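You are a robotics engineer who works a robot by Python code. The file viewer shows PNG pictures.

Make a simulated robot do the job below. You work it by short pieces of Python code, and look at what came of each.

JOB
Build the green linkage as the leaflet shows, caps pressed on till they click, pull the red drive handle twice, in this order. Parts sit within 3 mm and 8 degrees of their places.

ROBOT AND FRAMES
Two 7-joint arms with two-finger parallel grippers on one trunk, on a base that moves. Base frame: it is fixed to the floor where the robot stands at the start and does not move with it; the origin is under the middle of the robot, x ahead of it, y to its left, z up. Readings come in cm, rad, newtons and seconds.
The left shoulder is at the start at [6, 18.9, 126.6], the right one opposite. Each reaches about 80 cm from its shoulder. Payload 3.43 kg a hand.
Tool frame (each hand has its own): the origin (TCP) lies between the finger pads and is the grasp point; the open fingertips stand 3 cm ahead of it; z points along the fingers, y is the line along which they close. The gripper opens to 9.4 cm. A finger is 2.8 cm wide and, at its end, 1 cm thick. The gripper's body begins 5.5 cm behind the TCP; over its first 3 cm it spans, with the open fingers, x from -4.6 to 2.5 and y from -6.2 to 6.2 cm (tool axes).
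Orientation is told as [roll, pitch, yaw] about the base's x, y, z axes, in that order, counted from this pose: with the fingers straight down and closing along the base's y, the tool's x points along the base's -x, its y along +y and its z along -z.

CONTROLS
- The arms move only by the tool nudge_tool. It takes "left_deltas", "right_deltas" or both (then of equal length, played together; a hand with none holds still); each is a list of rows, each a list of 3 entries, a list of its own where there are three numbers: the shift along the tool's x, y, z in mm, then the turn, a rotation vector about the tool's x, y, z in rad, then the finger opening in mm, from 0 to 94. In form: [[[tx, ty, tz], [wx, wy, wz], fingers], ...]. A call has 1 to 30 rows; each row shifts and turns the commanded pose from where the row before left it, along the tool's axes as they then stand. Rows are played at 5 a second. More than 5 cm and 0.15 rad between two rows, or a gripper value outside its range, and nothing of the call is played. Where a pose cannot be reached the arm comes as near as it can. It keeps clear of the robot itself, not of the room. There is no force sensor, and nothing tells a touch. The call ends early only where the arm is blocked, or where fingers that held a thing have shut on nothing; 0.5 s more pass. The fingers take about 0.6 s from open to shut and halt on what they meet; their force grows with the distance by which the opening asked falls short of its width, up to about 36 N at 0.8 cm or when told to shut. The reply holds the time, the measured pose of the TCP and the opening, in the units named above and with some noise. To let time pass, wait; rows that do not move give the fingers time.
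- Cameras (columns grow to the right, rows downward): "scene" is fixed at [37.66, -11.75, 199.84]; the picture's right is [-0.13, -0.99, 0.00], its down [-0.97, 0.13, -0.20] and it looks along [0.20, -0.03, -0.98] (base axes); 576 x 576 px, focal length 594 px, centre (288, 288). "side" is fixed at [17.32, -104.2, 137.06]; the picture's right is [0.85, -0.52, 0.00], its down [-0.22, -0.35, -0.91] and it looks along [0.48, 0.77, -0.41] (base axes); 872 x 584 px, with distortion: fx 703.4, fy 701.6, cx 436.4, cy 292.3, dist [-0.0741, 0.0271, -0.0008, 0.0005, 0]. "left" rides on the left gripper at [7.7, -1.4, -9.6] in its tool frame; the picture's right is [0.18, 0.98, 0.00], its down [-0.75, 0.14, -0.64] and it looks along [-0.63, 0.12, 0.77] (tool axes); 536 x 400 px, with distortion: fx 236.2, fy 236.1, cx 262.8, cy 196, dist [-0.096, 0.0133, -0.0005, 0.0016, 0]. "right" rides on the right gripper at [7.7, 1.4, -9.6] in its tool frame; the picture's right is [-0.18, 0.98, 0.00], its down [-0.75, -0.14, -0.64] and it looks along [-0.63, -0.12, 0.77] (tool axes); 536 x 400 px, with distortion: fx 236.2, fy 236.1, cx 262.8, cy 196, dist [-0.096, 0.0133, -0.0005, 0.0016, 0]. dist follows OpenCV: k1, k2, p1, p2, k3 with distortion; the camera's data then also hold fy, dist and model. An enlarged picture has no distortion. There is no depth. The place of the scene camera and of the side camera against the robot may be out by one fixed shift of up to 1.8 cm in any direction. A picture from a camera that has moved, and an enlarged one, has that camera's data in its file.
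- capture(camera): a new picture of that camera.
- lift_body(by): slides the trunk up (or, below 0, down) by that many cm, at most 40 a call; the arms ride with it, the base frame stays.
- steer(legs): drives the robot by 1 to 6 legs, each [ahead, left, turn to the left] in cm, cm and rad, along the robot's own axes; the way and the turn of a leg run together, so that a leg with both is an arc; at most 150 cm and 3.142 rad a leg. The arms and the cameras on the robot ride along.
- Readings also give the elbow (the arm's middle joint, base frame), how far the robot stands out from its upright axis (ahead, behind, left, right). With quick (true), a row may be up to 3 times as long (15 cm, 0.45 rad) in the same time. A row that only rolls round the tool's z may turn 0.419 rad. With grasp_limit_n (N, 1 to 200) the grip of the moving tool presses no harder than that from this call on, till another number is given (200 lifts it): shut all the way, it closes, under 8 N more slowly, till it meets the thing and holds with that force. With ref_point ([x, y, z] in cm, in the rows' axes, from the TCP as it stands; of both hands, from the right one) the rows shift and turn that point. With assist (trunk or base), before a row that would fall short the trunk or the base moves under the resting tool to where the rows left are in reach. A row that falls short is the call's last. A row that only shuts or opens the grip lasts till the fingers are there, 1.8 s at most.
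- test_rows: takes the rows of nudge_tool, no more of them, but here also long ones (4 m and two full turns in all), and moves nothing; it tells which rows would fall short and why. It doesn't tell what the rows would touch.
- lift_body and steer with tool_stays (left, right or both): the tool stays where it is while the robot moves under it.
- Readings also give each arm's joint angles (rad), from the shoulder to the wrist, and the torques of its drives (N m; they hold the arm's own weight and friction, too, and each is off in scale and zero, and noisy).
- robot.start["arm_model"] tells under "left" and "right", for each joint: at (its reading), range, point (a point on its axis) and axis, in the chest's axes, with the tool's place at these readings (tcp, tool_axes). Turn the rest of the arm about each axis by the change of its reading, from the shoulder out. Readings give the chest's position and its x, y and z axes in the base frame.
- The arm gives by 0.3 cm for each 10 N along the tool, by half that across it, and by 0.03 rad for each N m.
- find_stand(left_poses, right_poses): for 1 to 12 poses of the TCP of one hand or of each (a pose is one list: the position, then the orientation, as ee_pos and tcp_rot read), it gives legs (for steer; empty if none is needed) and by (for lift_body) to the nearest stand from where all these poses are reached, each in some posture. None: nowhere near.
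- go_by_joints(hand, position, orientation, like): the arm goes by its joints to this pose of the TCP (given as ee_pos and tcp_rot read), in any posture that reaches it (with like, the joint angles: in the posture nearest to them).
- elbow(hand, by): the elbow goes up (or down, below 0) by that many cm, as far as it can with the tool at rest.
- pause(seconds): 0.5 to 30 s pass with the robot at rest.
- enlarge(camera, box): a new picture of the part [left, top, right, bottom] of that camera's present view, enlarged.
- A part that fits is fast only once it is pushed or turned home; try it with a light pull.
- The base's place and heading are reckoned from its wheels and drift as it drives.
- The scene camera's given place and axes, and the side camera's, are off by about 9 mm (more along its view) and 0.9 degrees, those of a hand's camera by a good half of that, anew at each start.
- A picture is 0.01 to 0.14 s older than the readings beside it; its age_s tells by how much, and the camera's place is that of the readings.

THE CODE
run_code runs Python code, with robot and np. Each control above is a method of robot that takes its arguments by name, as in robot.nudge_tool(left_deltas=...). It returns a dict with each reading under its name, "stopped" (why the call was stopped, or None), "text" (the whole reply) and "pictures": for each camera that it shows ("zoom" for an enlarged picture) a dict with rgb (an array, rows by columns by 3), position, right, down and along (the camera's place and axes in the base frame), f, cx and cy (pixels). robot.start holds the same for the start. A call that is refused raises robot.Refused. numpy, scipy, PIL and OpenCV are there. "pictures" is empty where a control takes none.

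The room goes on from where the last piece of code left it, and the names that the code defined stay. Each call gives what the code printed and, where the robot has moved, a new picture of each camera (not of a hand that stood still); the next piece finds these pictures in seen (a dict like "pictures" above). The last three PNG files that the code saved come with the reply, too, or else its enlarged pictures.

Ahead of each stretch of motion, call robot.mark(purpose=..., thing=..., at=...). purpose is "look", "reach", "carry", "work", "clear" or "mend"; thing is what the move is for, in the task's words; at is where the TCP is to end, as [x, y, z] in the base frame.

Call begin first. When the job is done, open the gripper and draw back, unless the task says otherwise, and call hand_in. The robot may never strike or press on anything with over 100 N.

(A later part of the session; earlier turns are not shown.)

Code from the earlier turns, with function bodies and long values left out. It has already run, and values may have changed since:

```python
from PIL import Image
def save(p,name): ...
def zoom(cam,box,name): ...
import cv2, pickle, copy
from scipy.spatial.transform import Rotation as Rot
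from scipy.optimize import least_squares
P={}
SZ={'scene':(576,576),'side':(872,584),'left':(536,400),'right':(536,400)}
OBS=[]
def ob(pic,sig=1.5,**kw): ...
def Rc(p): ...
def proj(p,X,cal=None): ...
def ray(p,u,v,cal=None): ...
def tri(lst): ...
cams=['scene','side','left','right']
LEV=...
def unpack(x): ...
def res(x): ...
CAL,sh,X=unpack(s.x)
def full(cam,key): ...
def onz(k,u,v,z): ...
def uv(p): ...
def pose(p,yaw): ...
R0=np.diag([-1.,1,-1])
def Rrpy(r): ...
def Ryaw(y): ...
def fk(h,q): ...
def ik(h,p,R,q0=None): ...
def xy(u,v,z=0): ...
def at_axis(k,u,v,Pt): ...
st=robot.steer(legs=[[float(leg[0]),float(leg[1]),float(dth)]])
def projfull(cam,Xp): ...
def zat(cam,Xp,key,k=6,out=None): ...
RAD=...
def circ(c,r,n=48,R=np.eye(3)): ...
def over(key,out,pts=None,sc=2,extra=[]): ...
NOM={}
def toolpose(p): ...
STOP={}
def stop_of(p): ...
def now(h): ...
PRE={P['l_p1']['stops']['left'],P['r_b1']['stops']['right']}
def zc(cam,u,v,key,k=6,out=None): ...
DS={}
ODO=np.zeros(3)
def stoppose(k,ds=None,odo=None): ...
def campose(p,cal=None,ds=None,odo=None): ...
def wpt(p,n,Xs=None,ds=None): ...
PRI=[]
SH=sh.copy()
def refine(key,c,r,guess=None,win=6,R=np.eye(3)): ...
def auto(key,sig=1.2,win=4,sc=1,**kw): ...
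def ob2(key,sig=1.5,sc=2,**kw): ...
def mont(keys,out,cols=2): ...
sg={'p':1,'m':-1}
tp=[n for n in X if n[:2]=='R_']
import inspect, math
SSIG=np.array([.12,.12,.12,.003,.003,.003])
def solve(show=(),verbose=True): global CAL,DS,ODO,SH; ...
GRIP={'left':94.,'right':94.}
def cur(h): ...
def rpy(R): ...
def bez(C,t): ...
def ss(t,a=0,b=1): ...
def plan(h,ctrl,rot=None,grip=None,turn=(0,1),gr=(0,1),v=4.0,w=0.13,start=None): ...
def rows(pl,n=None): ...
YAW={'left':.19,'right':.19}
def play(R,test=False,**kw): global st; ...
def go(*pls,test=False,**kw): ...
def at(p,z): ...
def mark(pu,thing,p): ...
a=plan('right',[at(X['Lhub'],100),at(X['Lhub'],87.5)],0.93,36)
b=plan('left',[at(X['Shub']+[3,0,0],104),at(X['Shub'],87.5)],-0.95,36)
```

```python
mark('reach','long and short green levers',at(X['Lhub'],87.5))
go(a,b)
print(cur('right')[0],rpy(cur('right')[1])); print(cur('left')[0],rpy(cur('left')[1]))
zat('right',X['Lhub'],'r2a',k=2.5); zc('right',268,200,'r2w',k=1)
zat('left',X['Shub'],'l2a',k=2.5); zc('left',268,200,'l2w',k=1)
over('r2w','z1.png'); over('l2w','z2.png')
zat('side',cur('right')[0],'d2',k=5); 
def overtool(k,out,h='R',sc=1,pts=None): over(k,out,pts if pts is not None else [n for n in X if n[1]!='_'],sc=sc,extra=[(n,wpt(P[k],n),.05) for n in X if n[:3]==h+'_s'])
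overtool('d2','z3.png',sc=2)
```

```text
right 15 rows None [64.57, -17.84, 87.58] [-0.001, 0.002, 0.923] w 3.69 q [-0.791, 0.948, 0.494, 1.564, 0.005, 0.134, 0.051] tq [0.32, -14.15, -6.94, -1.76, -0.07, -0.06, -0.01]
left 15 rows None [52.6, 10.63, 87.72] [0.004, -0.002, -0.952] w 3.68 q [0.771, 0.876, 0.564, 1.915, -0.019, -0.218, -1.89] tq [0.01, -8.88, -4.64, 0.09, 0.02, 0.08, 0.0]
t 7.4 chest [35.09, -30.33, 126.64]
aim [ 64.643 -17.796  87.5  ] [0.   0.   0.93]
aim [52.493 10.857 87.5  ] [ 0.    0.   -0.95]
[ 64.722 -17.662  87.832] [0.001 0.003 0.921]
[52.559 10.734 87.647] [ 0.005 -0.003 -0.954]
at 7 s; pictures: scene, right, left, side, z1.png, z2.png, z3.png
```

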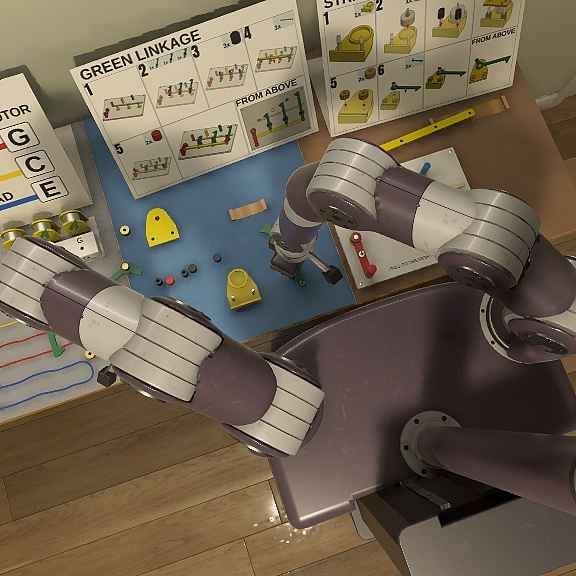

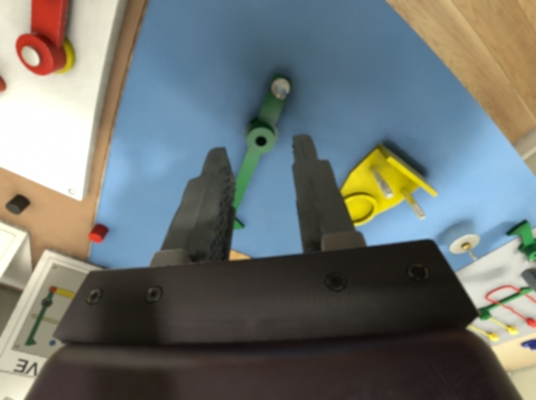

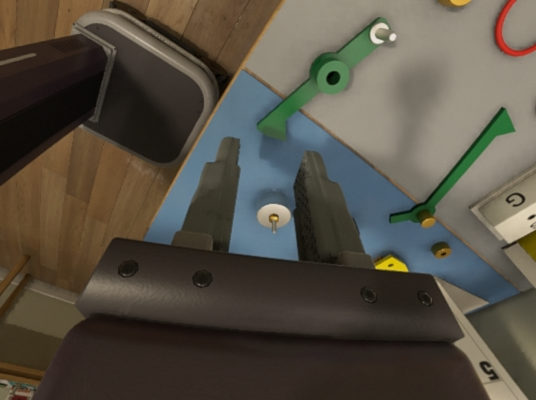

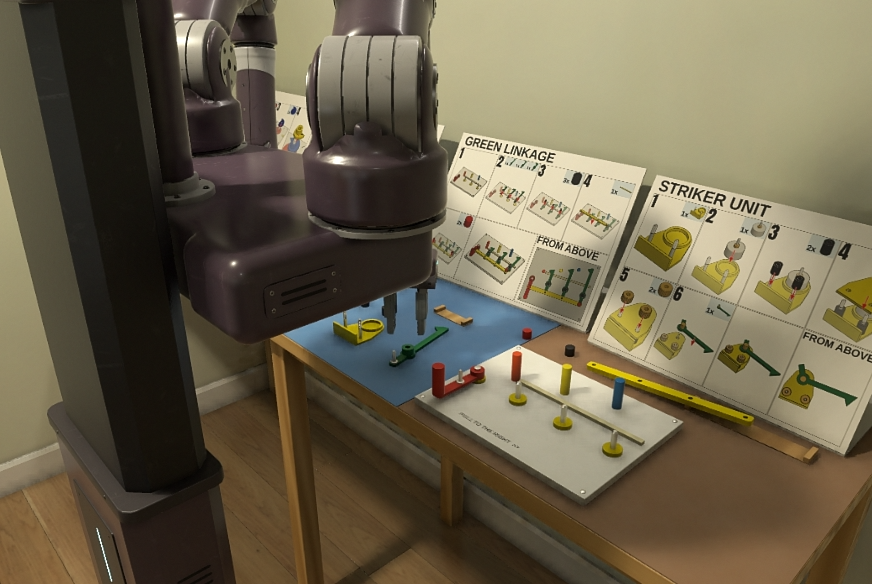

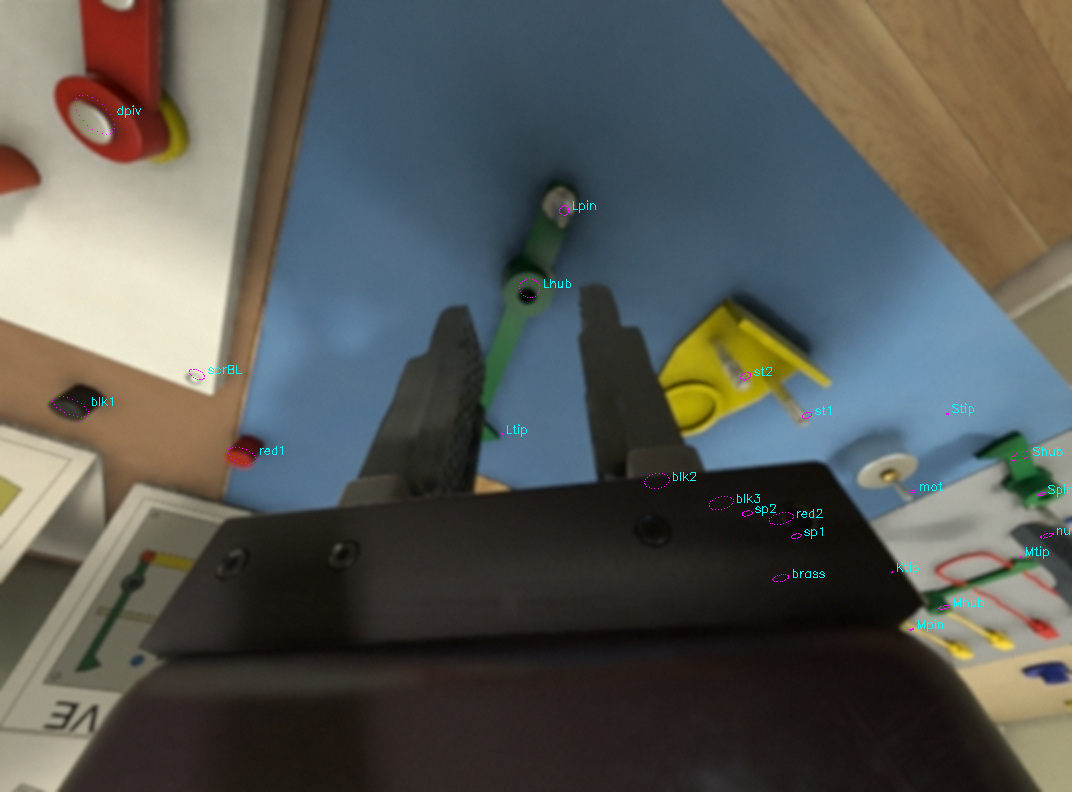

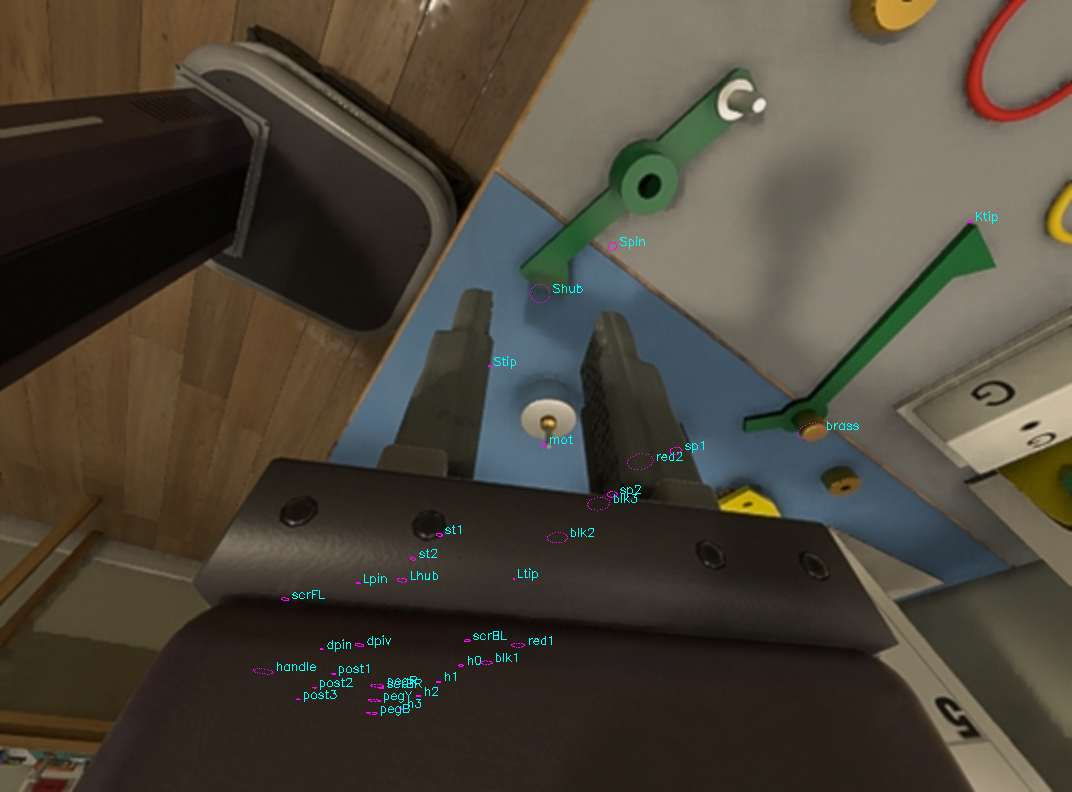

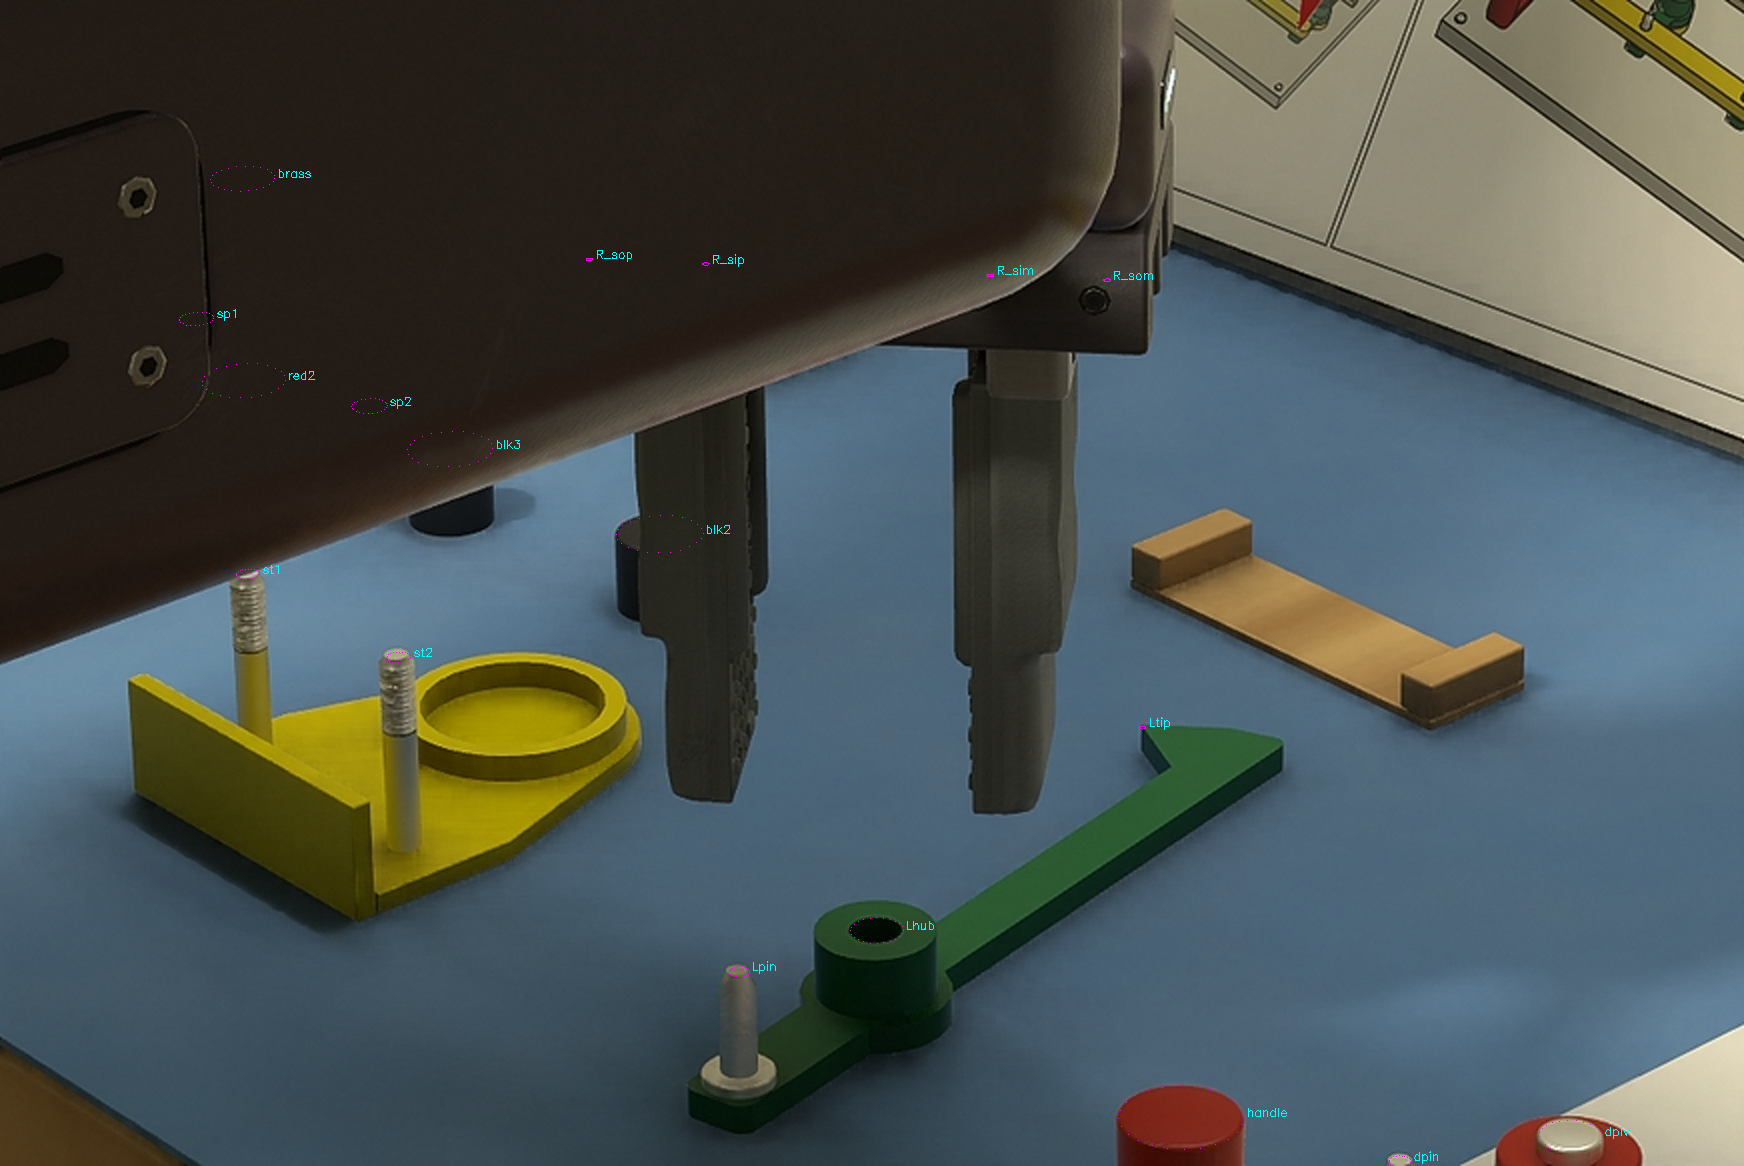

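```python
SSIG=np.array([.15,.15,.15,.003,.003,.003])
RAD.update(post1=.235,post2=.235,post3=.235,dpin=.17,Lpin=.17,Mpin=.17,Spin=.17,h0=.335,h1=.335,h2=.335,h3=.335,sp1=.31,sp2=.31,brass=.67,dpiv=.485,Lhub=.42,Mhub=.42,Shub=.42)
def pnp(h):
    k=now(h); L=[o for o in OBS if P[o[0]].get('stops',{}).get(h)==k and ((P[o[0]]['cam']==h)!=(o[1][:2]==h[0].upper()+'_'))]
    def f(d):
        ds=dict(DS); ds[k]=d; r=[d/SSIG]
        for pk,n,u,v,s in L:
            p=P[pk]; c,R=campose(p,None,ds); q=(wpt(p,n,None,ds)-c)@R
            r.append((np.array([p['cx'],p['cy']])+p['f']*q[:2]/q[2]-[u,v])/s)
        return np.concatenate(r)
    DS[k]=least_squares(f,np.zeros(6),x_scale=SSIG).x
NS=[0]; TILES=[]
def tile(key,g,pts,label,sz=60,sc=2):
    im=cv2.getRectSubPix(P[key]['rgb'],(2*sz+1,2*sz+1),(float(g[0]),float(g[1]))); im=(255*(im/255.)**.75).astype(np.uint8)
    im=cv2.resize(im,(242,242),interpolation=cv2.INTER_CUBIC); sc=242/(2*sz+1)
    for a in (pts-g+sz+.5)*sc-.5: cv2.circle(im,(int(round(a[0])),int(round(a[1]))),0,(255,0,255),-1)
    cv2.putText(im,label,(2,12),0,.45,(0,255,255),1); TILES.append(im)
def tiles(out,cols=5):
    M=np.zeros((244*((len(TILES)+cols-1)//cols),244*min(cols,len(TILES)),3),np.uint8)
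    for i,im in enumerate(TILES): M[(i//cols)*244:(i//cols)*244+242,(i%cols)*244:(i%cols)*244+242]=im
    Image.fromarray(M).save(out); TILES.clear()
def wnow(n):
    if n[:2] in('L_','R_'):
        a,R=cur('left' if n[0]=='L' else 'right'); return a+R@X[n]
    return X[n]
def shoot(cam,names,k=None,win0=0.35,win=0.1,upd=True,sig=1.2):
    k=k or (3 if cam in NOM else 6)
    for i,n in enumerate(names):
        W=wnow(n); u,v=projfull(cam,W)[0]
        if not(4<u<SZ[cam][0]-4 and 4<v<SZ[cam][1]-4): print(n,'out of view'); continue
        NS[0]+=1; key='%s%d'%(cam,NS[0]); p=zc(cam,u,v,key,k); c,R=campose(p); s=p['f']/((W-c)@R[:,2]); q=proj(p,W)[0]
        if not(4<q[0]<p['rgb'].shape[1]-4 and 4<q[1]<p['rgb'].shape[0]-4): print(n,'out of zoom'); continue
        g,sc_,S,d=refine(key,W,RAD[n],None,max(2,int((win0 if i==0 else win)*s))); p.pop('g')
        OBS.append((key,n,g[0],g[1],sig)); print(key,n,'scale %.2f score %.2f'%(sc_,S),'shift px',d.round(1),'mm',(10*d/s).round(1))
        e=proj(p,circ(W,RAD[n],20))-q; tile(key,g,g+sc_*e,key+' '+n,sz=int(max(25,np.abs(e).max()*1.8)))
        if upd and cam in NOM and n[1]!='_': pnp(cam)
def drop(*keys): OBS[:]=[o for o in OBS if o[0] not in keys]
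def full2(key,u,v,z,sc=2): return onz(key,(u+.5)/sc-.5,(v+.5)/sc-.5,z)
shoot('right',['Lhub','red1','dpiv','blk1','Lpin','st2'])
ob2('d2',R_som=(1094,300))
shoot('left',['brass','mot'])
for n,(u,v) in dict(Shub=(649,186),Spin=(759,105)).items():
    X[n+'2']=full2('l2w',u,v,X[n][2]); RAD[n+'2']=RAD[n]; PRI.append(([n,n+'2'],lambda a,b:(a[2]-b[2])/.02))
shoot('left',['Shub2','Spin2'],win0=.1)
tiles('z1.png')
zat('left',X['Ktip'],'l2k',k=3); zat('right',X['Shub2'],'r2s',k=4); mont(['l2k','r2s'],'z2.png')
solve(['Lhub','Lpin','Shub2','Spin2'])
for h,n in (('right','Lhub'),('left','Shub2')):
    p_,R_=cur(h); print(h,p_,rpy(R_),R_.T@(X[n]-p_))
```

```text
right1 Lhub scale 0.96 score 1.58 shift px [-3.2 14.2] mm [-0.8  3.5]
right2 red1 scale 0.98 score 1.07 shift px [-3. -1.] mm [-1.2 -0.4]
right3 dpiv scale 1.03 score 1.34 shift px [-2.5 -1.2] mm [-0.5 -0.3]
right4 blk1 scale 1.00 score 1.12 shift px [-1.5 -0.8] mm [-0.6 -0.3]
right5 Lpin scale 1.10 score 0.85 shift px [1.8 2.2] mm [0.4 0.5]
right6 st2 scale 1.08 score 1.21 shift px [1.2 1.2] mm [0.3 0.3]
left7 brass scale 1.01 score 1.23 shift px [8.8 3.8] mm [3.3 1.4]
left8 mot scale 1.07 score 0.96 shift px [ 4.  -1.2] mm [ 1.2 -0.4]
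left9 Shub2 scale 1.00 score 1.72 shift px [0.5 1. ] mm [0.1 0.2]
left10 Spin2 scale 1.00 score 1.72 shift px [ 0.2 -0.5] mm [ 0.1 -0.1]
chi2 87.7 dof 330 it 2
scene [ 0.737  1.489 -0.089  0.005  0.004  0.003]
side [-1.814  0.863 -0.837  0.001  0.013  0.001]
left [-0.224 -0.232  0.051 -0.006 -0.008 -0.006]
right [ 0.059 -0.055  0.522  0.002  0.002 -0.016]
last stops [('right', array([-0.12 , -0.067, -0.192, -0.001, -0.002,  0.002])), ('left', array([-0.066, -0.101,  0.005, -0.   ,  0.   , -0.   ]))]
Lhub [ 64.771 -17.744  81.698] [0.082 0.078 0.12 ]
Lpin [ 61.468 -19.102  82.564] [0.08  0.076 0.119]
Shub2 [52.091 16.489 81.701] [0.105 0.113 0.122]
Spin2 [52.162 20.083 82.561] [0.109 0.123 0.122]
  res d_lh R_fmm [ 4.246 -1.562]
  res d_lh R_cpp [ 4.939 -0.951]
  res s_lh L_fpm [-1.665 -5.053]
right [ 64.602 -17.728  87.64 ] [-0.001  0.003  0.923] [-0.109 -0.139  5.942]
left [52.493 10.633 87.652] [ 0.005 -0.003 -0.954] [5.025 3.032 5.952]
at 7 s; pictures: z1.png, z2.png
```

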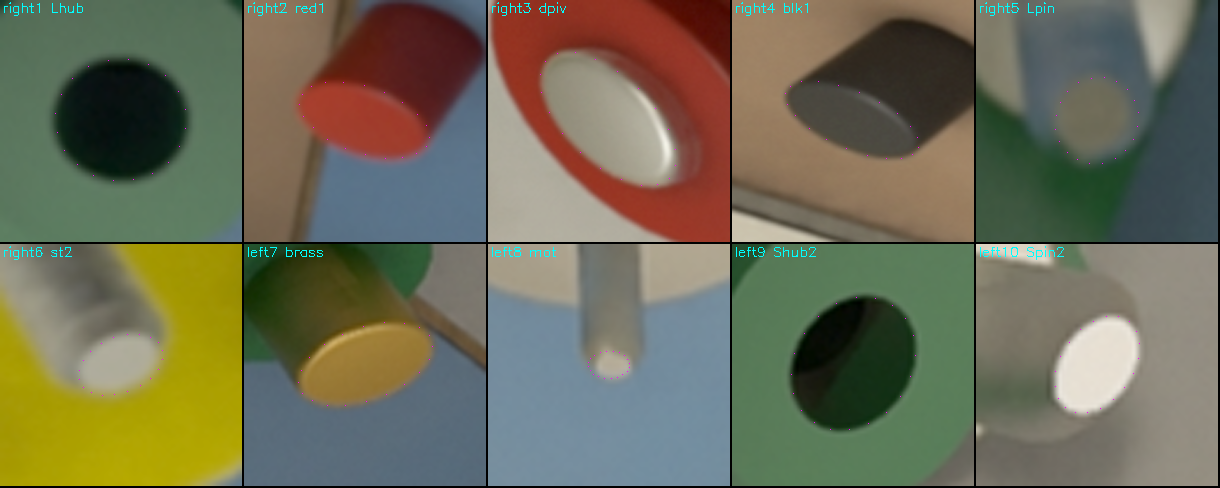

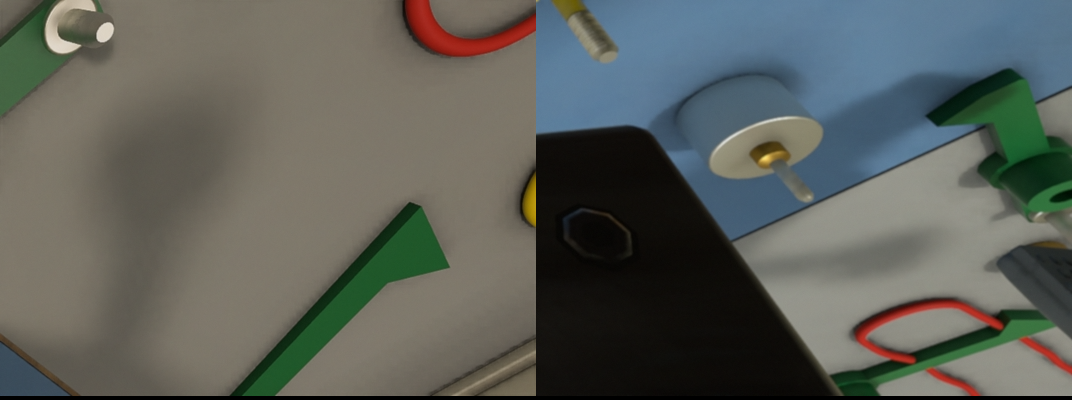

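```python
gR=X['Lhub']+[0,0,2.1]; gL=X['Shub2']+[0,0,2.1]
mark('reach','long and short green levers',gR)
go(plan('right',[gR+[0,0,2],gR],0.93,v=2),plan('left',[gL+[0,0,4],gL+[0,0,3],gL],-0.93,v=2))
shoot('right',['Lhub','Lpin','red1','st2']); shoot('left',['Shub2','Spin2','brass'])
tiles('z1.png')
ok=True
for h,n in (('right','Lhub'),('left','Shub2')):
    p_,R_=cur(h); d=R_.T@(X[n]-p_); print(h,p_,rpy(R_),d,DS[now(h)]); ok&=(abs(d[0])<.3 and abs(d[1])<.25 and 1.9<d[2]<2.35)
print(ok)
def grip(**kw): return play({h:[[[0,0,0],[0,0,0],float(g)]] for h,g in kw.items()})
if ok: grip(right=0,left=0)
```

```text
right 8 rows None [64.87, -17.75, 83.7] [-0.003, -0.005, 0.931] w 3.69 q [-0.791, 1.07, 0.499, 1.468, -0.033, 0.098, 0.08] tq [0.0, -14.33, -6.42, -1.44, -0.07, -0.18, -0.02]
left 8 rows None [52.26, 16.98, 83.69] [-0.004, 0.001, -0.923] w 3.68 q [0.892, 1.051, 0.494, 1.67, 0.014, -0.072, -2.016] tq [-0.02, -9.82, -5.25, -0.59, 0.01, 0.04, 0.01]
t 9.4 chest [35.09, -30.3, 126.64]
aim [ 64.771 -17.744  83.798] [0.   0.   0.93]
aim [52.091 16.489 83.801] [ 0.    0.   -0.93]
right11 Lhub scale 0.98 score 1.39 shift px [-6.5 11. ] mm [-1.3  2.2]
right12 Lpin scale 0.98 score 0.90 shift px [-0.2  1.2] mm [-0.   0.2]
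right13 red1 scale 0.98 score 1.08 shift px [-1.2 -0.5] mm [-0.5 -0.2]
right14 st2 scale 1.00 score 0.95 shift px [0.5 0.8] mm [0.1 0.2]
left15 Shub2 scale 1.00 score 1.50 shift px [ 3.8 -6. ] mm [ 0.8 -1.2]
left16 Spin2 scale 0.97 score 1.03 shift px [-1.2  1.8] mm [-0.2  0.3]
left17 brass scale 1.13 score 0.31 shift px [-3.  3.] mm [-1.1  1.1]
right [ 64.703 -17.664  83.781] [-0.005 -0.005  0.932] [ 0.033 -0.092  2.083] [-0.226 -0.037 -0.11  -0.    -0.001  0.001]
left [52.095 16.816 83.663] [-0.004  0.002 -0.919] [-0.262 -0.194  1.963] [ 0.003 -0.078  0.107 -0.     0.002  0.005]
True
right 1 rows None [64.82, -17.73, 83.72] [-0.003, -0.003, 0.931] w 1.83 q [-0.792, 1.07, 0.499, 1.468, -0.037, 0.099, 0.086] tq [0.13, -14.71, -6.3, -1.23, -0.15, -0.24, -0.06]
left 1 rows None [52.32, 16.87, 83.67] [-0.005, -0.002, -0.921] w 1.86 q [0.89, 1.049, 0.494, 1.672, 0.016, -0.07, -2.016] tq [-0.23, -9.57, -5.53, -0.74, -0.02, 0.11, 0.03]
t 10.0 chest [35.08, -30.3, 126.64]
at 10 s; pictures: scene, right, left, side, z1.png
```

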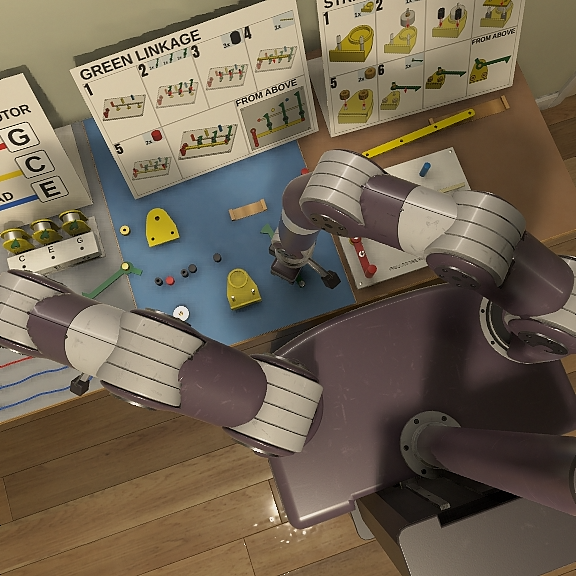

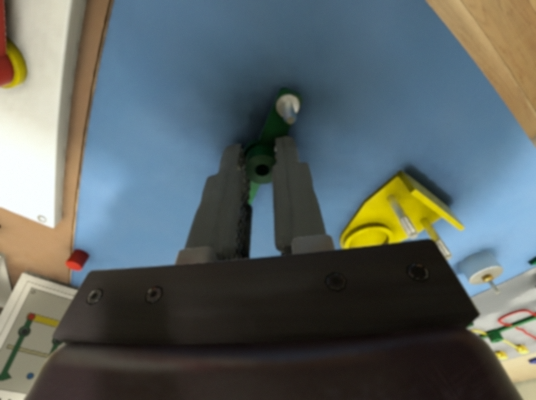

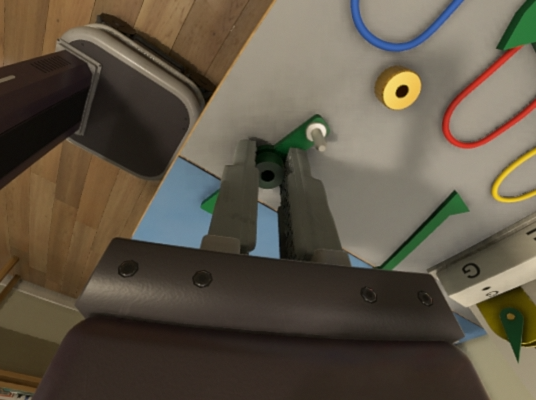

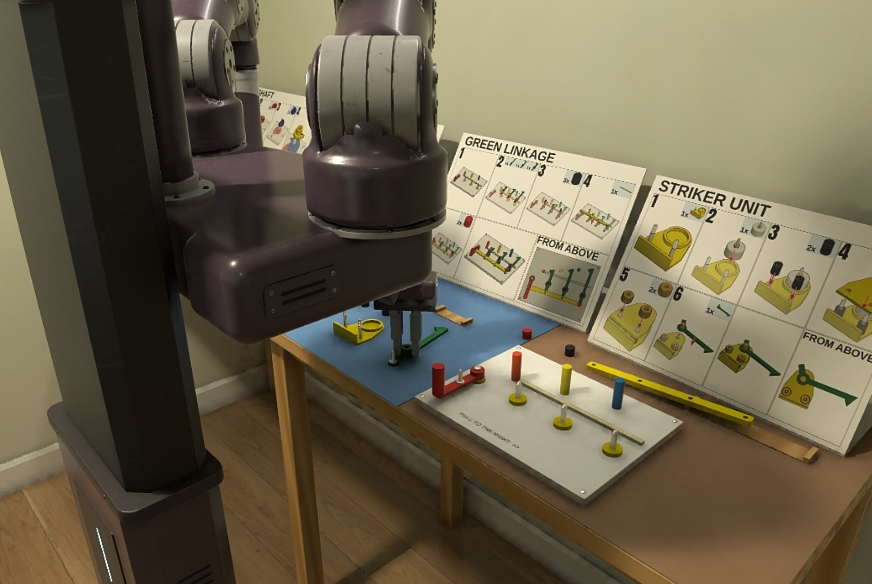

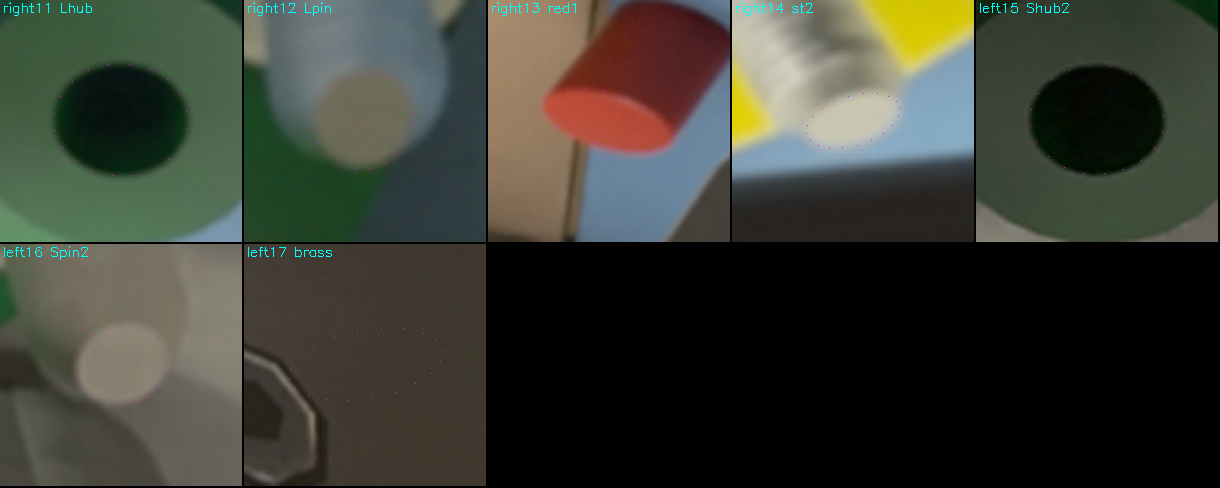

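```python
drop('left17')
_shoot=shoot
def shoot(cam,names,k=None,win0=0.35,win=0.1,upd=True,sig=1.2,minS=.75):
    k=k or (3 if cam in NOM else 6); got=[]
    for n in names:
        W=wnow(n); u,v=projfull(cam,W)[0]
        if not(4<u<SZ[cam][0]-4 and 4<v<SZ[cam][1]-4): print(n,'out of view'); continue
        NS[0]+=1; key='%s%d'%(cam,NS[0]); p=zc(cam,u,v,key,k); c,R=campose(p); s=p['f']/((W-c)@R[:,2]); q=proj(p,W)[0]
        if s<0 or not(4<q[0]<p['rgb'].shape[1]-4 and 4<q[1]<p['rgb'].shape[0]-4): print(n,'out of zoom'); continue
        g,sc_,S,d=refine(key,W,RAD[n],None,max(2,int((win if got else win0)*s))); p.pop('g')
        good=S>minS; print(key,n,'scale %.2f score %.2f'%(sc_,S),'mm',(10*d/s).round(1),'' if good else 'REJECTED')
        e=proj(p,circ(W,RAD[n],20))-q; tile(key,g,g+sc_*e,key+' '+n+('' if good else ' X'),sz=int(max(25,np.abs(e).max()*1.8)))
        if good:
            OBS.append((key,n,g[0],g[1],sig)); got.append(n)
            if upd and cam in NOM and n[1]!='_': pnp(cam)
    return got
def inhand(h,n,new,key,sz=.06):
    p_,R_=stoppose(P[key]['stops'][h]); d=R_.T@(X[n]-p_); X[new]=d.copy(); RAD[new]=RAD.get(n,.05)
    PRI.append(([new],lambda a,d=d.copy():(a-d)/np.array([.3,.3,sz]))); return d
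solve(verbose=False)
print(inhand('right','Lhub','R_Lhub','right11'),inhand('right','Lpin','R_Lpin','right11'),inhand('right','Ltip','R_Ltip','right11',.2))
print(inhand('left','Shub2','L_Shub','left15'),inhand('left','Spin2','L_Spin','left15'))
for n in ('R_Lhub','L_Shub'): PRI.append(([n],lambda a:a[1]/.03))
shoot('right',['R_Lhub','R_Lpin'],win=.3); shoot('left',['L_Shub','L_Spin'],win=.3)
solve(['R_Lhub','R_Lpin','L_Shub','L_Spin'])
def bth(): return np.arctan2(*(X['post1']-X['post3'])[[1,0]])-np.pi/2
def lever_goal(hub,pin,post,gap,near):
    d=R0@(X[hub]-X[pin]); y=bth()-np.arctan2(d[1],d[0]); y+=2*np.pi*round((near-y)/2/np.pi)
    return X[post]+[0,0,gap]-Ryaw(y)@(X[hub]+[0,0,1.68]),y
g,y=lever_goal('R_Lhub','R_Lpin','post3',0.6,.7); print(g,y)
_rows=rows
def rows(pl,n=None):
    r=_rows(pl,n); return r+[[[0,0,0],[0,0,0],r[-1][2]]]*pl.get('hold',0)
a=plan('right',[cur('right')[0]+[0,0,15],g+[0,0,7],g],y,turn=(.15,.9)); a['hold']=1
print(a['pos'][::40]); r=go(a,test=True)
tiles('z1.png')
```

```text
chi2 88.4 dof 342 it 1
last stops [('right', array([-0.165, -0.019, -0.105, -0.   , -0.   ,  0.001])), ('left', array([ 0.044, -0.054,  0.098, -0.   , -0.   ,  0.   ]))]
  res d_lh R_fmm [ 4.428 -1.36 ]
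  res d_lh R_som [ 4.024 -1.623]
  res d_lh R_cpp [ 4.962 -0.845]
  res s_lh L_fpm [-1.242 -4.272]
[ 0.029 -0.092  2.094] [3.087 1.745 1.195] [-9.712 -3.661  3.297]
[-0.255 -0.18   1.966] [2.564 2.032 1.085]
right18 R_Lhub scale 1.00 score 1.21 mm [0.9 0.1] 
right19 R_Lpin scale 0.98 score 0.83 mm [1.  0.2] 
left20 L_Shub scale 1.00 score 1.43 mm [ 1.7 -0.4] 
left21 L_Spin scale 0.98 score 1.04 mm [ 1.6 -0.2] 
chi2 87.8 dof 352 it 2
scene [ 0.673  1.378 -0.039  0.004  0.004  0.003]
side [-1.791  0.81  -0.734  0.001  0.013  0.001]
left [-0.223 -0.233  0.055 -0.006 -0.008 -0.006]
right [ 0.059 -0.053  0.525  0.002  0.002 -0.016]
last stops [('right', array([ 0.,  0.,  0., -0.,  0.,  0.])), ('left', array([ 0.,  0.,  0.,  0., -0., -0.]))]
R_Lhub [-0.001 -0.001  2.093] [0.065 0.021 0.059]
R_Lpin [3.049 1.846 1.194] [0.047 0.023 0.06 ]
L_Shub [-0.185 -0.011  1.973] [0.069 0.022 0.058]
L_Spin [2.613 2.185 1.083] [0.053 0.042 0.06 ]
  res d_lh R_fmm [ 4.15  -1.105]
  res d_lh R_cpp [ 4.74  -0.618]
[ 73.405 -54.793  88.814] 0.7314377102024175
[[ 64.886 -17.608  83.913]
 [ 65.126 -18.655  87.892]
 [ 65.776 -21.494  90.867]
 [ 66.734 -25.676  92.922]
 [ 67.897 -30.751  94.142]
 [ 69.162 -36.271  94.615]
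 [ 70.425 -41.784  94.426]
 [ 71.584 -46.843  93.66 ]
 [ 72.535 -50.997  92.403]
 [ 73.177 -53.797  90.742]]
every row is in reach
at 10 s; pictures: scene, side, z1.png
```

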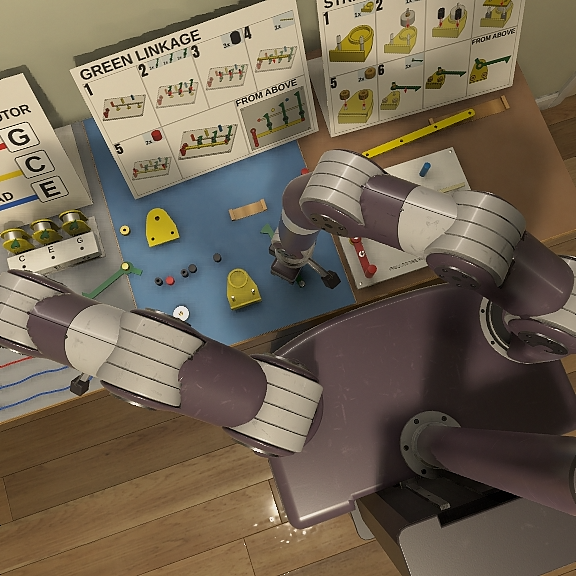

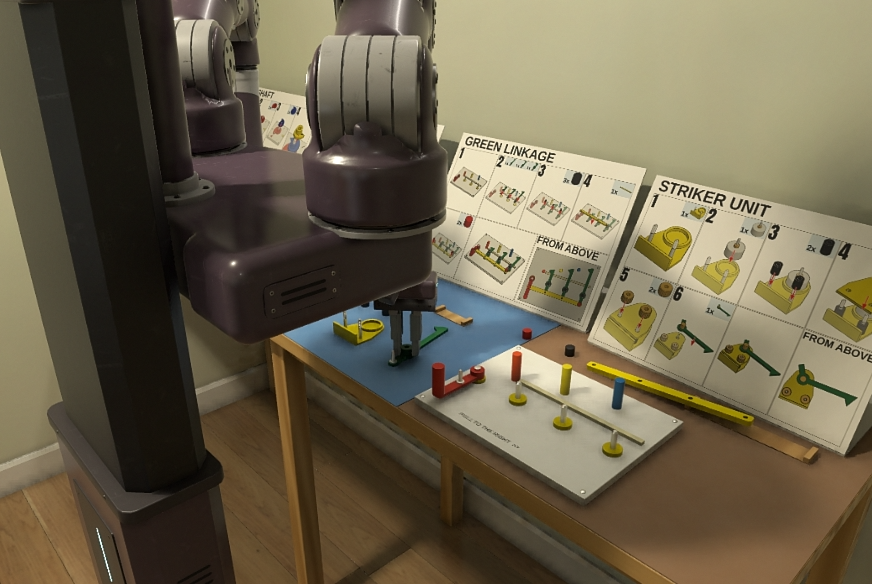

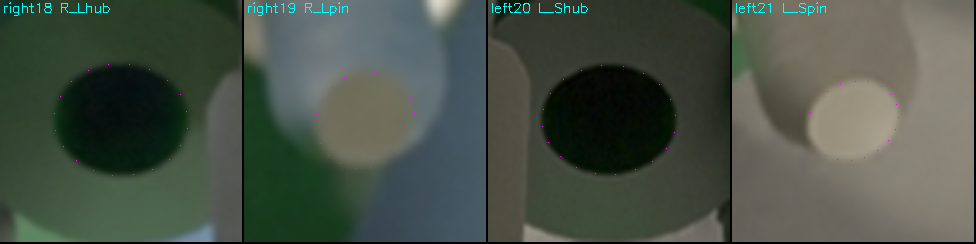

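```python
CMD={'right':stoppose(P['right11']['stops']['right']),'left':stoppose(P['left15']['stops']['left'])}
_play=play
def play(R,test=False,**kw):
    r=_play(R,test,**kw)
    if not test:
        for h,rs in R.items():
            p,Rm=CMD[h]
            for t,w,_ in rs: p=p+Rm@np.array(t)/10; Rm=Rm@Rot.from_rotvec(w).as_matrix()
            CMD[h]=(p,Rm)
    return r
def state(h):
    p,R=cur(h); print(h,'at',p,rpy(R),'| minus cmd',p-CMD[h][0],Rot.from_matrix(R@CMD[h][1].T).as_rotvec(),'| read-cmd',np.array(st[h+'_ee_pos'])-CMD[h][0],'| ds',DS.get(now(h)))
a=plan('right',[CMD['right'][0]+[0,0,15],g+[0,0,7],g],y,turn=(.15,.9),start=CMD['right']); a['hold']=1
mark('carry','long green lever',g-[0,0,3.1])
go(a)
shoot('right',['pegB','pegY','post2','post1','pegR','dpiv','R_Lhub','R_Lpin'])
shoot('side',['R_Lhub','R_Lpin'],win0=.2,win=.15)
tiles('z1.png'); state('right')
zat('side',X['post3']+[2,0,4.5],'d3',k=5); 
over('d3','z2.png',[],sc=1,extra=[(n,wnow(n),RAD.get(n,.04)) for n in ('R_Lhub','R_Lpin','R_Ltip','R_som','R_sim','R_sip','R_sop')]+[('post3',X['post3'],.4)])
```

```text
right 16 rows None [73.66, -54.86, 88.62] [0.003, 0.005, 0.736] w 1.83 q [0.422, 0.714, 0.764, 1.662, -0.375, 0.003, -0.595] tq [-0.11, -11.53, -6.22, -0.43, -0.03, -0.11, -0.01]
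t 13.4 chest [35.12, -30.45, 126.06]
aim [ 73.405 -54.793  88.814] [0.    0.    0.731]
right22 pegB scale 0.90 score 0.43 mm [ 2.8 -3.4] REJECTED
right23 pegY scale 1.05 score 0.17 mm [1.3 1.6] REJECTED
right24 post2 scale 0.95 score 1.22 mm [1.2 0.1] 
right25 post1 scale 0.87 score 0.66 mm [0.5 0.2] REJECTED
right26 pegR scale 0.92 score 0.50 mm [ 0.9 -0.1] REJECTED
right27 dpiv scale 1.03 score 1.26 mm [0.6 0.3] 
right28 R_Lhub scale 1.00 score 0.70 mm [0.1 0.1] REJECTED
right29 R_Lpin scale 1.00 score 0.76 mm [-0.  -0.1] 
side30 R_Lhub scale 1.01 score 1.30 mm [-0.2  0.3] 
side31 R_Lpin scale 0.96 score 0.92 mm [-0.1  0.3] 
right at [ 73.683 -54.815  88.738] [0.002 0.006 0.734] | minus cmd [ 0.278 -0.022 -0.076] [-0.003  0.005  0.003] | read-cmd [ 0.255 -0.067 -0.194] | ds [ 0.084 -0.032 -0.08  -0.001 -0.    -0.   ]
at 13 s; pictures: scene, right, side, z1.png, z2.png
```

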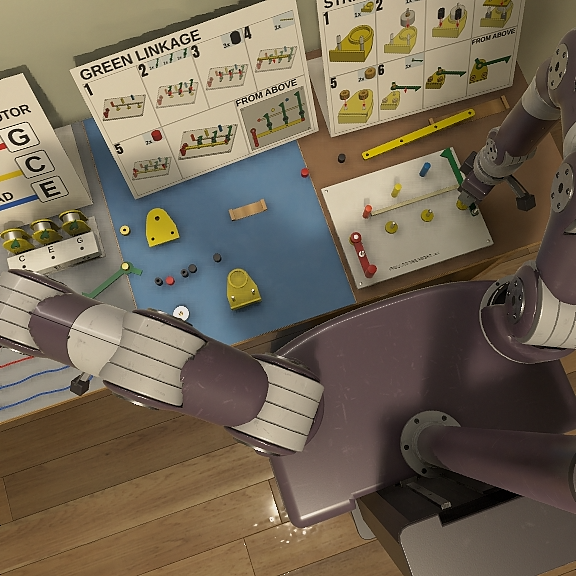

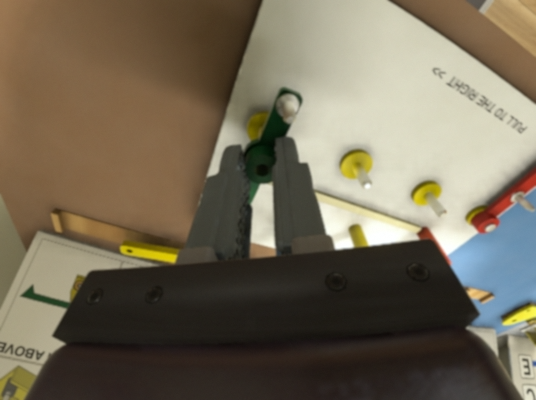

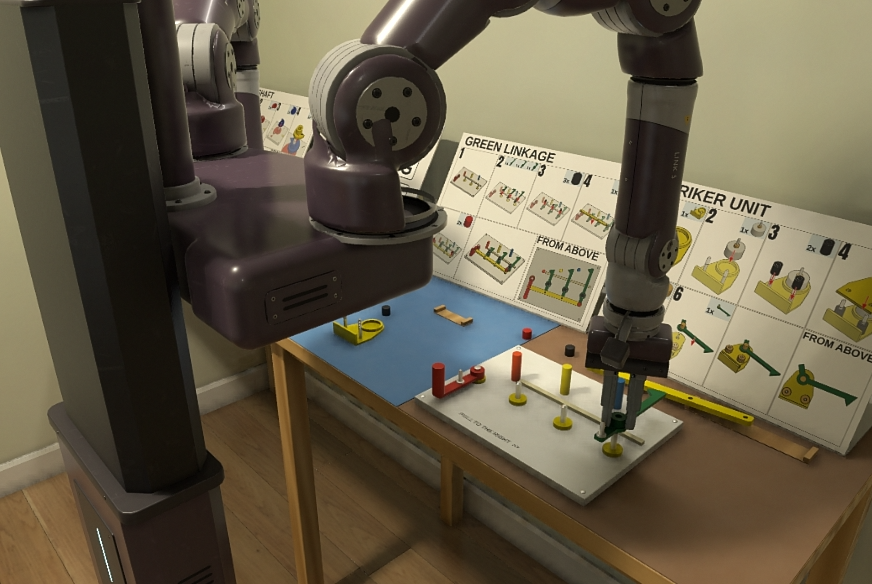

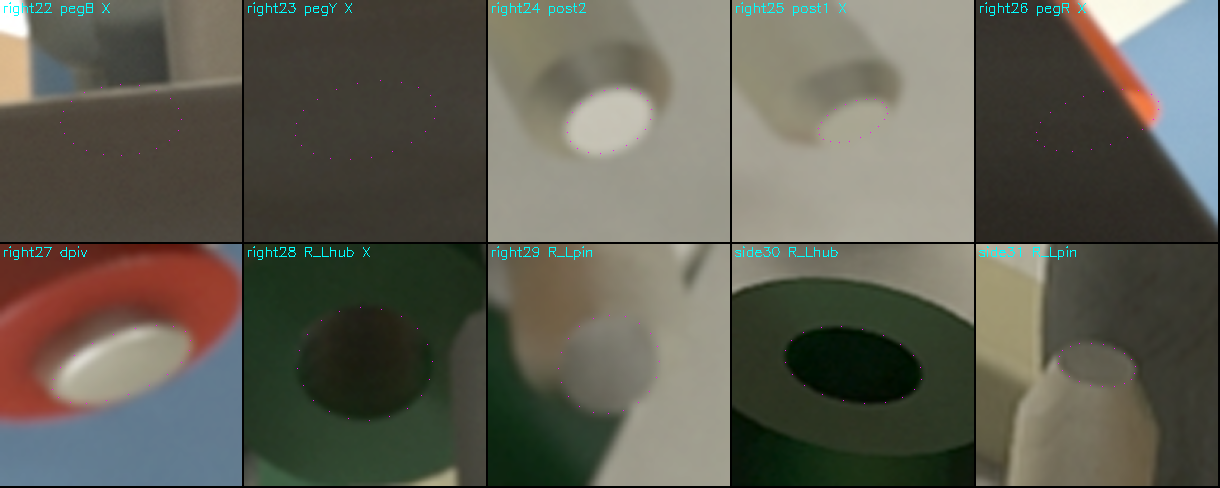

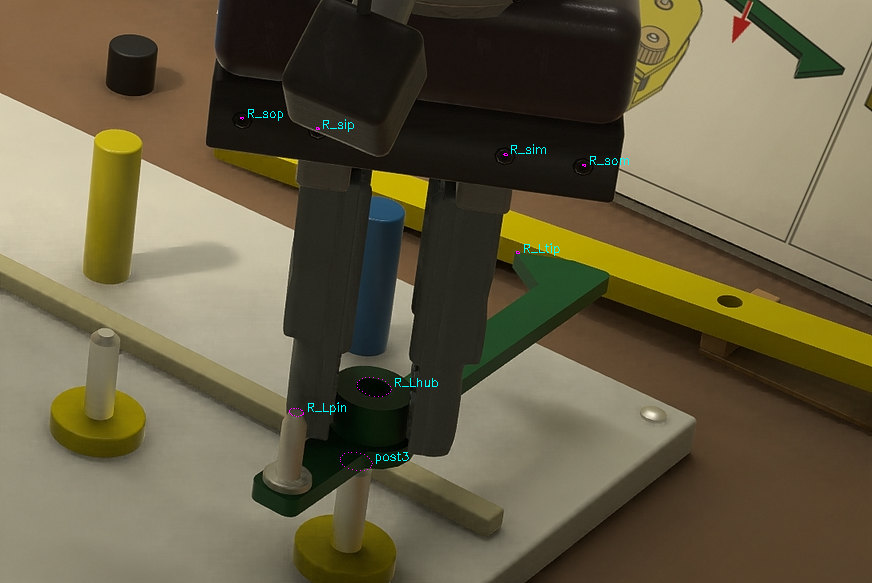

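```python
print(st['left_ee_pos'],st['left_gripper_width'],st['left_joint torques'])
ob('d3',R_sop=(241,119),R_sim=(504,156),R_som=(583,167))
for i in '123':
    X['disc'+i]=X['post'+i]-[0,0,2.55]; RAD['disc'+i]=1.27
    PRI.append((['disc'+i,'post'+i],lambda a,b:(a-b)[:2]/.01))
LEV.append(['disc1','disc2','disc3'])
auto('s_b1',disc1=None); auto('s_b2',disc2=None,disc3=None); auto('d_b1',disc1=None); auto('d_b2',disc2=None,disc3=None)
shoot('right',['disc2','disc1'],win0=.1,upd=False)
zat('scene',wnow('R_Lhub')+[3,0,0],'s3')
solve(['disc3','post3','R_Lhub','R_Lpin']); state('right')
over('s3','z2.png',[],sc=2,extra=[(n,wnow(n),RAD.get(n,.04)) for n in ('R_Lhub','R_Lpin','R_Ltip')])
tiles('z1.png')
def bottom(h,n,dz): p_,R_=cur(h); return p_+R_@(X[n]+[0,0,dz])
print('hub bottom - post',bottom('right','R_Lhub',1.68)-X['post3'])
print(lever_goal('R_Lhub','R_Lpin','post3',0.6,.7))
```

```text
[52.33, 16.83, 83.67] 1.85 [-0.19, -9.74, -5.42, -0.72, 0.12, 0.08, -0.05]
s_b1 disc1 [387.5 209.4] scale 1.01 score 1.17 shift [-0.5 -0.2]
s_b2 disc2 [243.3 409.2] scale 1.01 score 1.15 shift [-0.5  0. ]
s_b2 disc3 [457.  339.2] scale 1.01 score 1.11 shift [-0.2  0. ]
d_b1 disc1 [629.2 443.2] scale 1.00 score 1.13 shift [-0.2  1.8]
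d_b2 disc2 [125.6 355.3] scale 1.01 score 1.19 shift [0.  2.5]
d_b2 disc3 [420.9 513. ] scale 1.01 score 1.19 shift [0.5 3. ]
right32 disc2 scale 1.00 score 1.00 mm [-0.3 -0.4] 
right33 disc1 scale 0.98 score 1.07 mm [-0.3 -0.5] 
chi2 89.8 dof 384 it 1
scene [0.635 1.309 0.015 0.004 0.004 0.004]
side [-1.798  0.749 -0.653  0.     0.013  0.001]
left [-0.22  -0.235  0.071 -0.006 -0.008 -0.006]
right [ 0.061 -0.055  0.541  0.002  0.002 -0.016]
last stops [('left', array([0., 0., 0., 0., 0., 0.])), ('right', array([ 0.069,  0.011, -0.101,  0.   , -0.001, -0.   ]))]
disc3 [ 73.39  -54.783  81.85 ] [0.087 0.091 0.082]
post3 [ 73.389 -54.781  84.46 ] [0.087 0.091 0.081]
R_Lhub [ 0.    -0.001  2.096] [0.054 0.018 0.048]
R_Lpin [3.053 1.84  1.189] [0.035 0.016 0.046]
right at [ 73.668 -54.772  88.716] [0.002 0.004 0.734] | minus cmd [ 0.263  0.021 -0.098] [-0.001  0.005  0.003] | read-cmd [ 0.255 -0.067 -0.194] | ds [ 0.069  0.011 -0.101  0.    -0.001 -0.   ]
hub bottom - post [0.261 0.005 0.48 ]
(array([ 73.389, -54.78 ,  88.837]), np.float64(0.7290273171671007))
at 13 s; pictures: z2.png, z1.png
```

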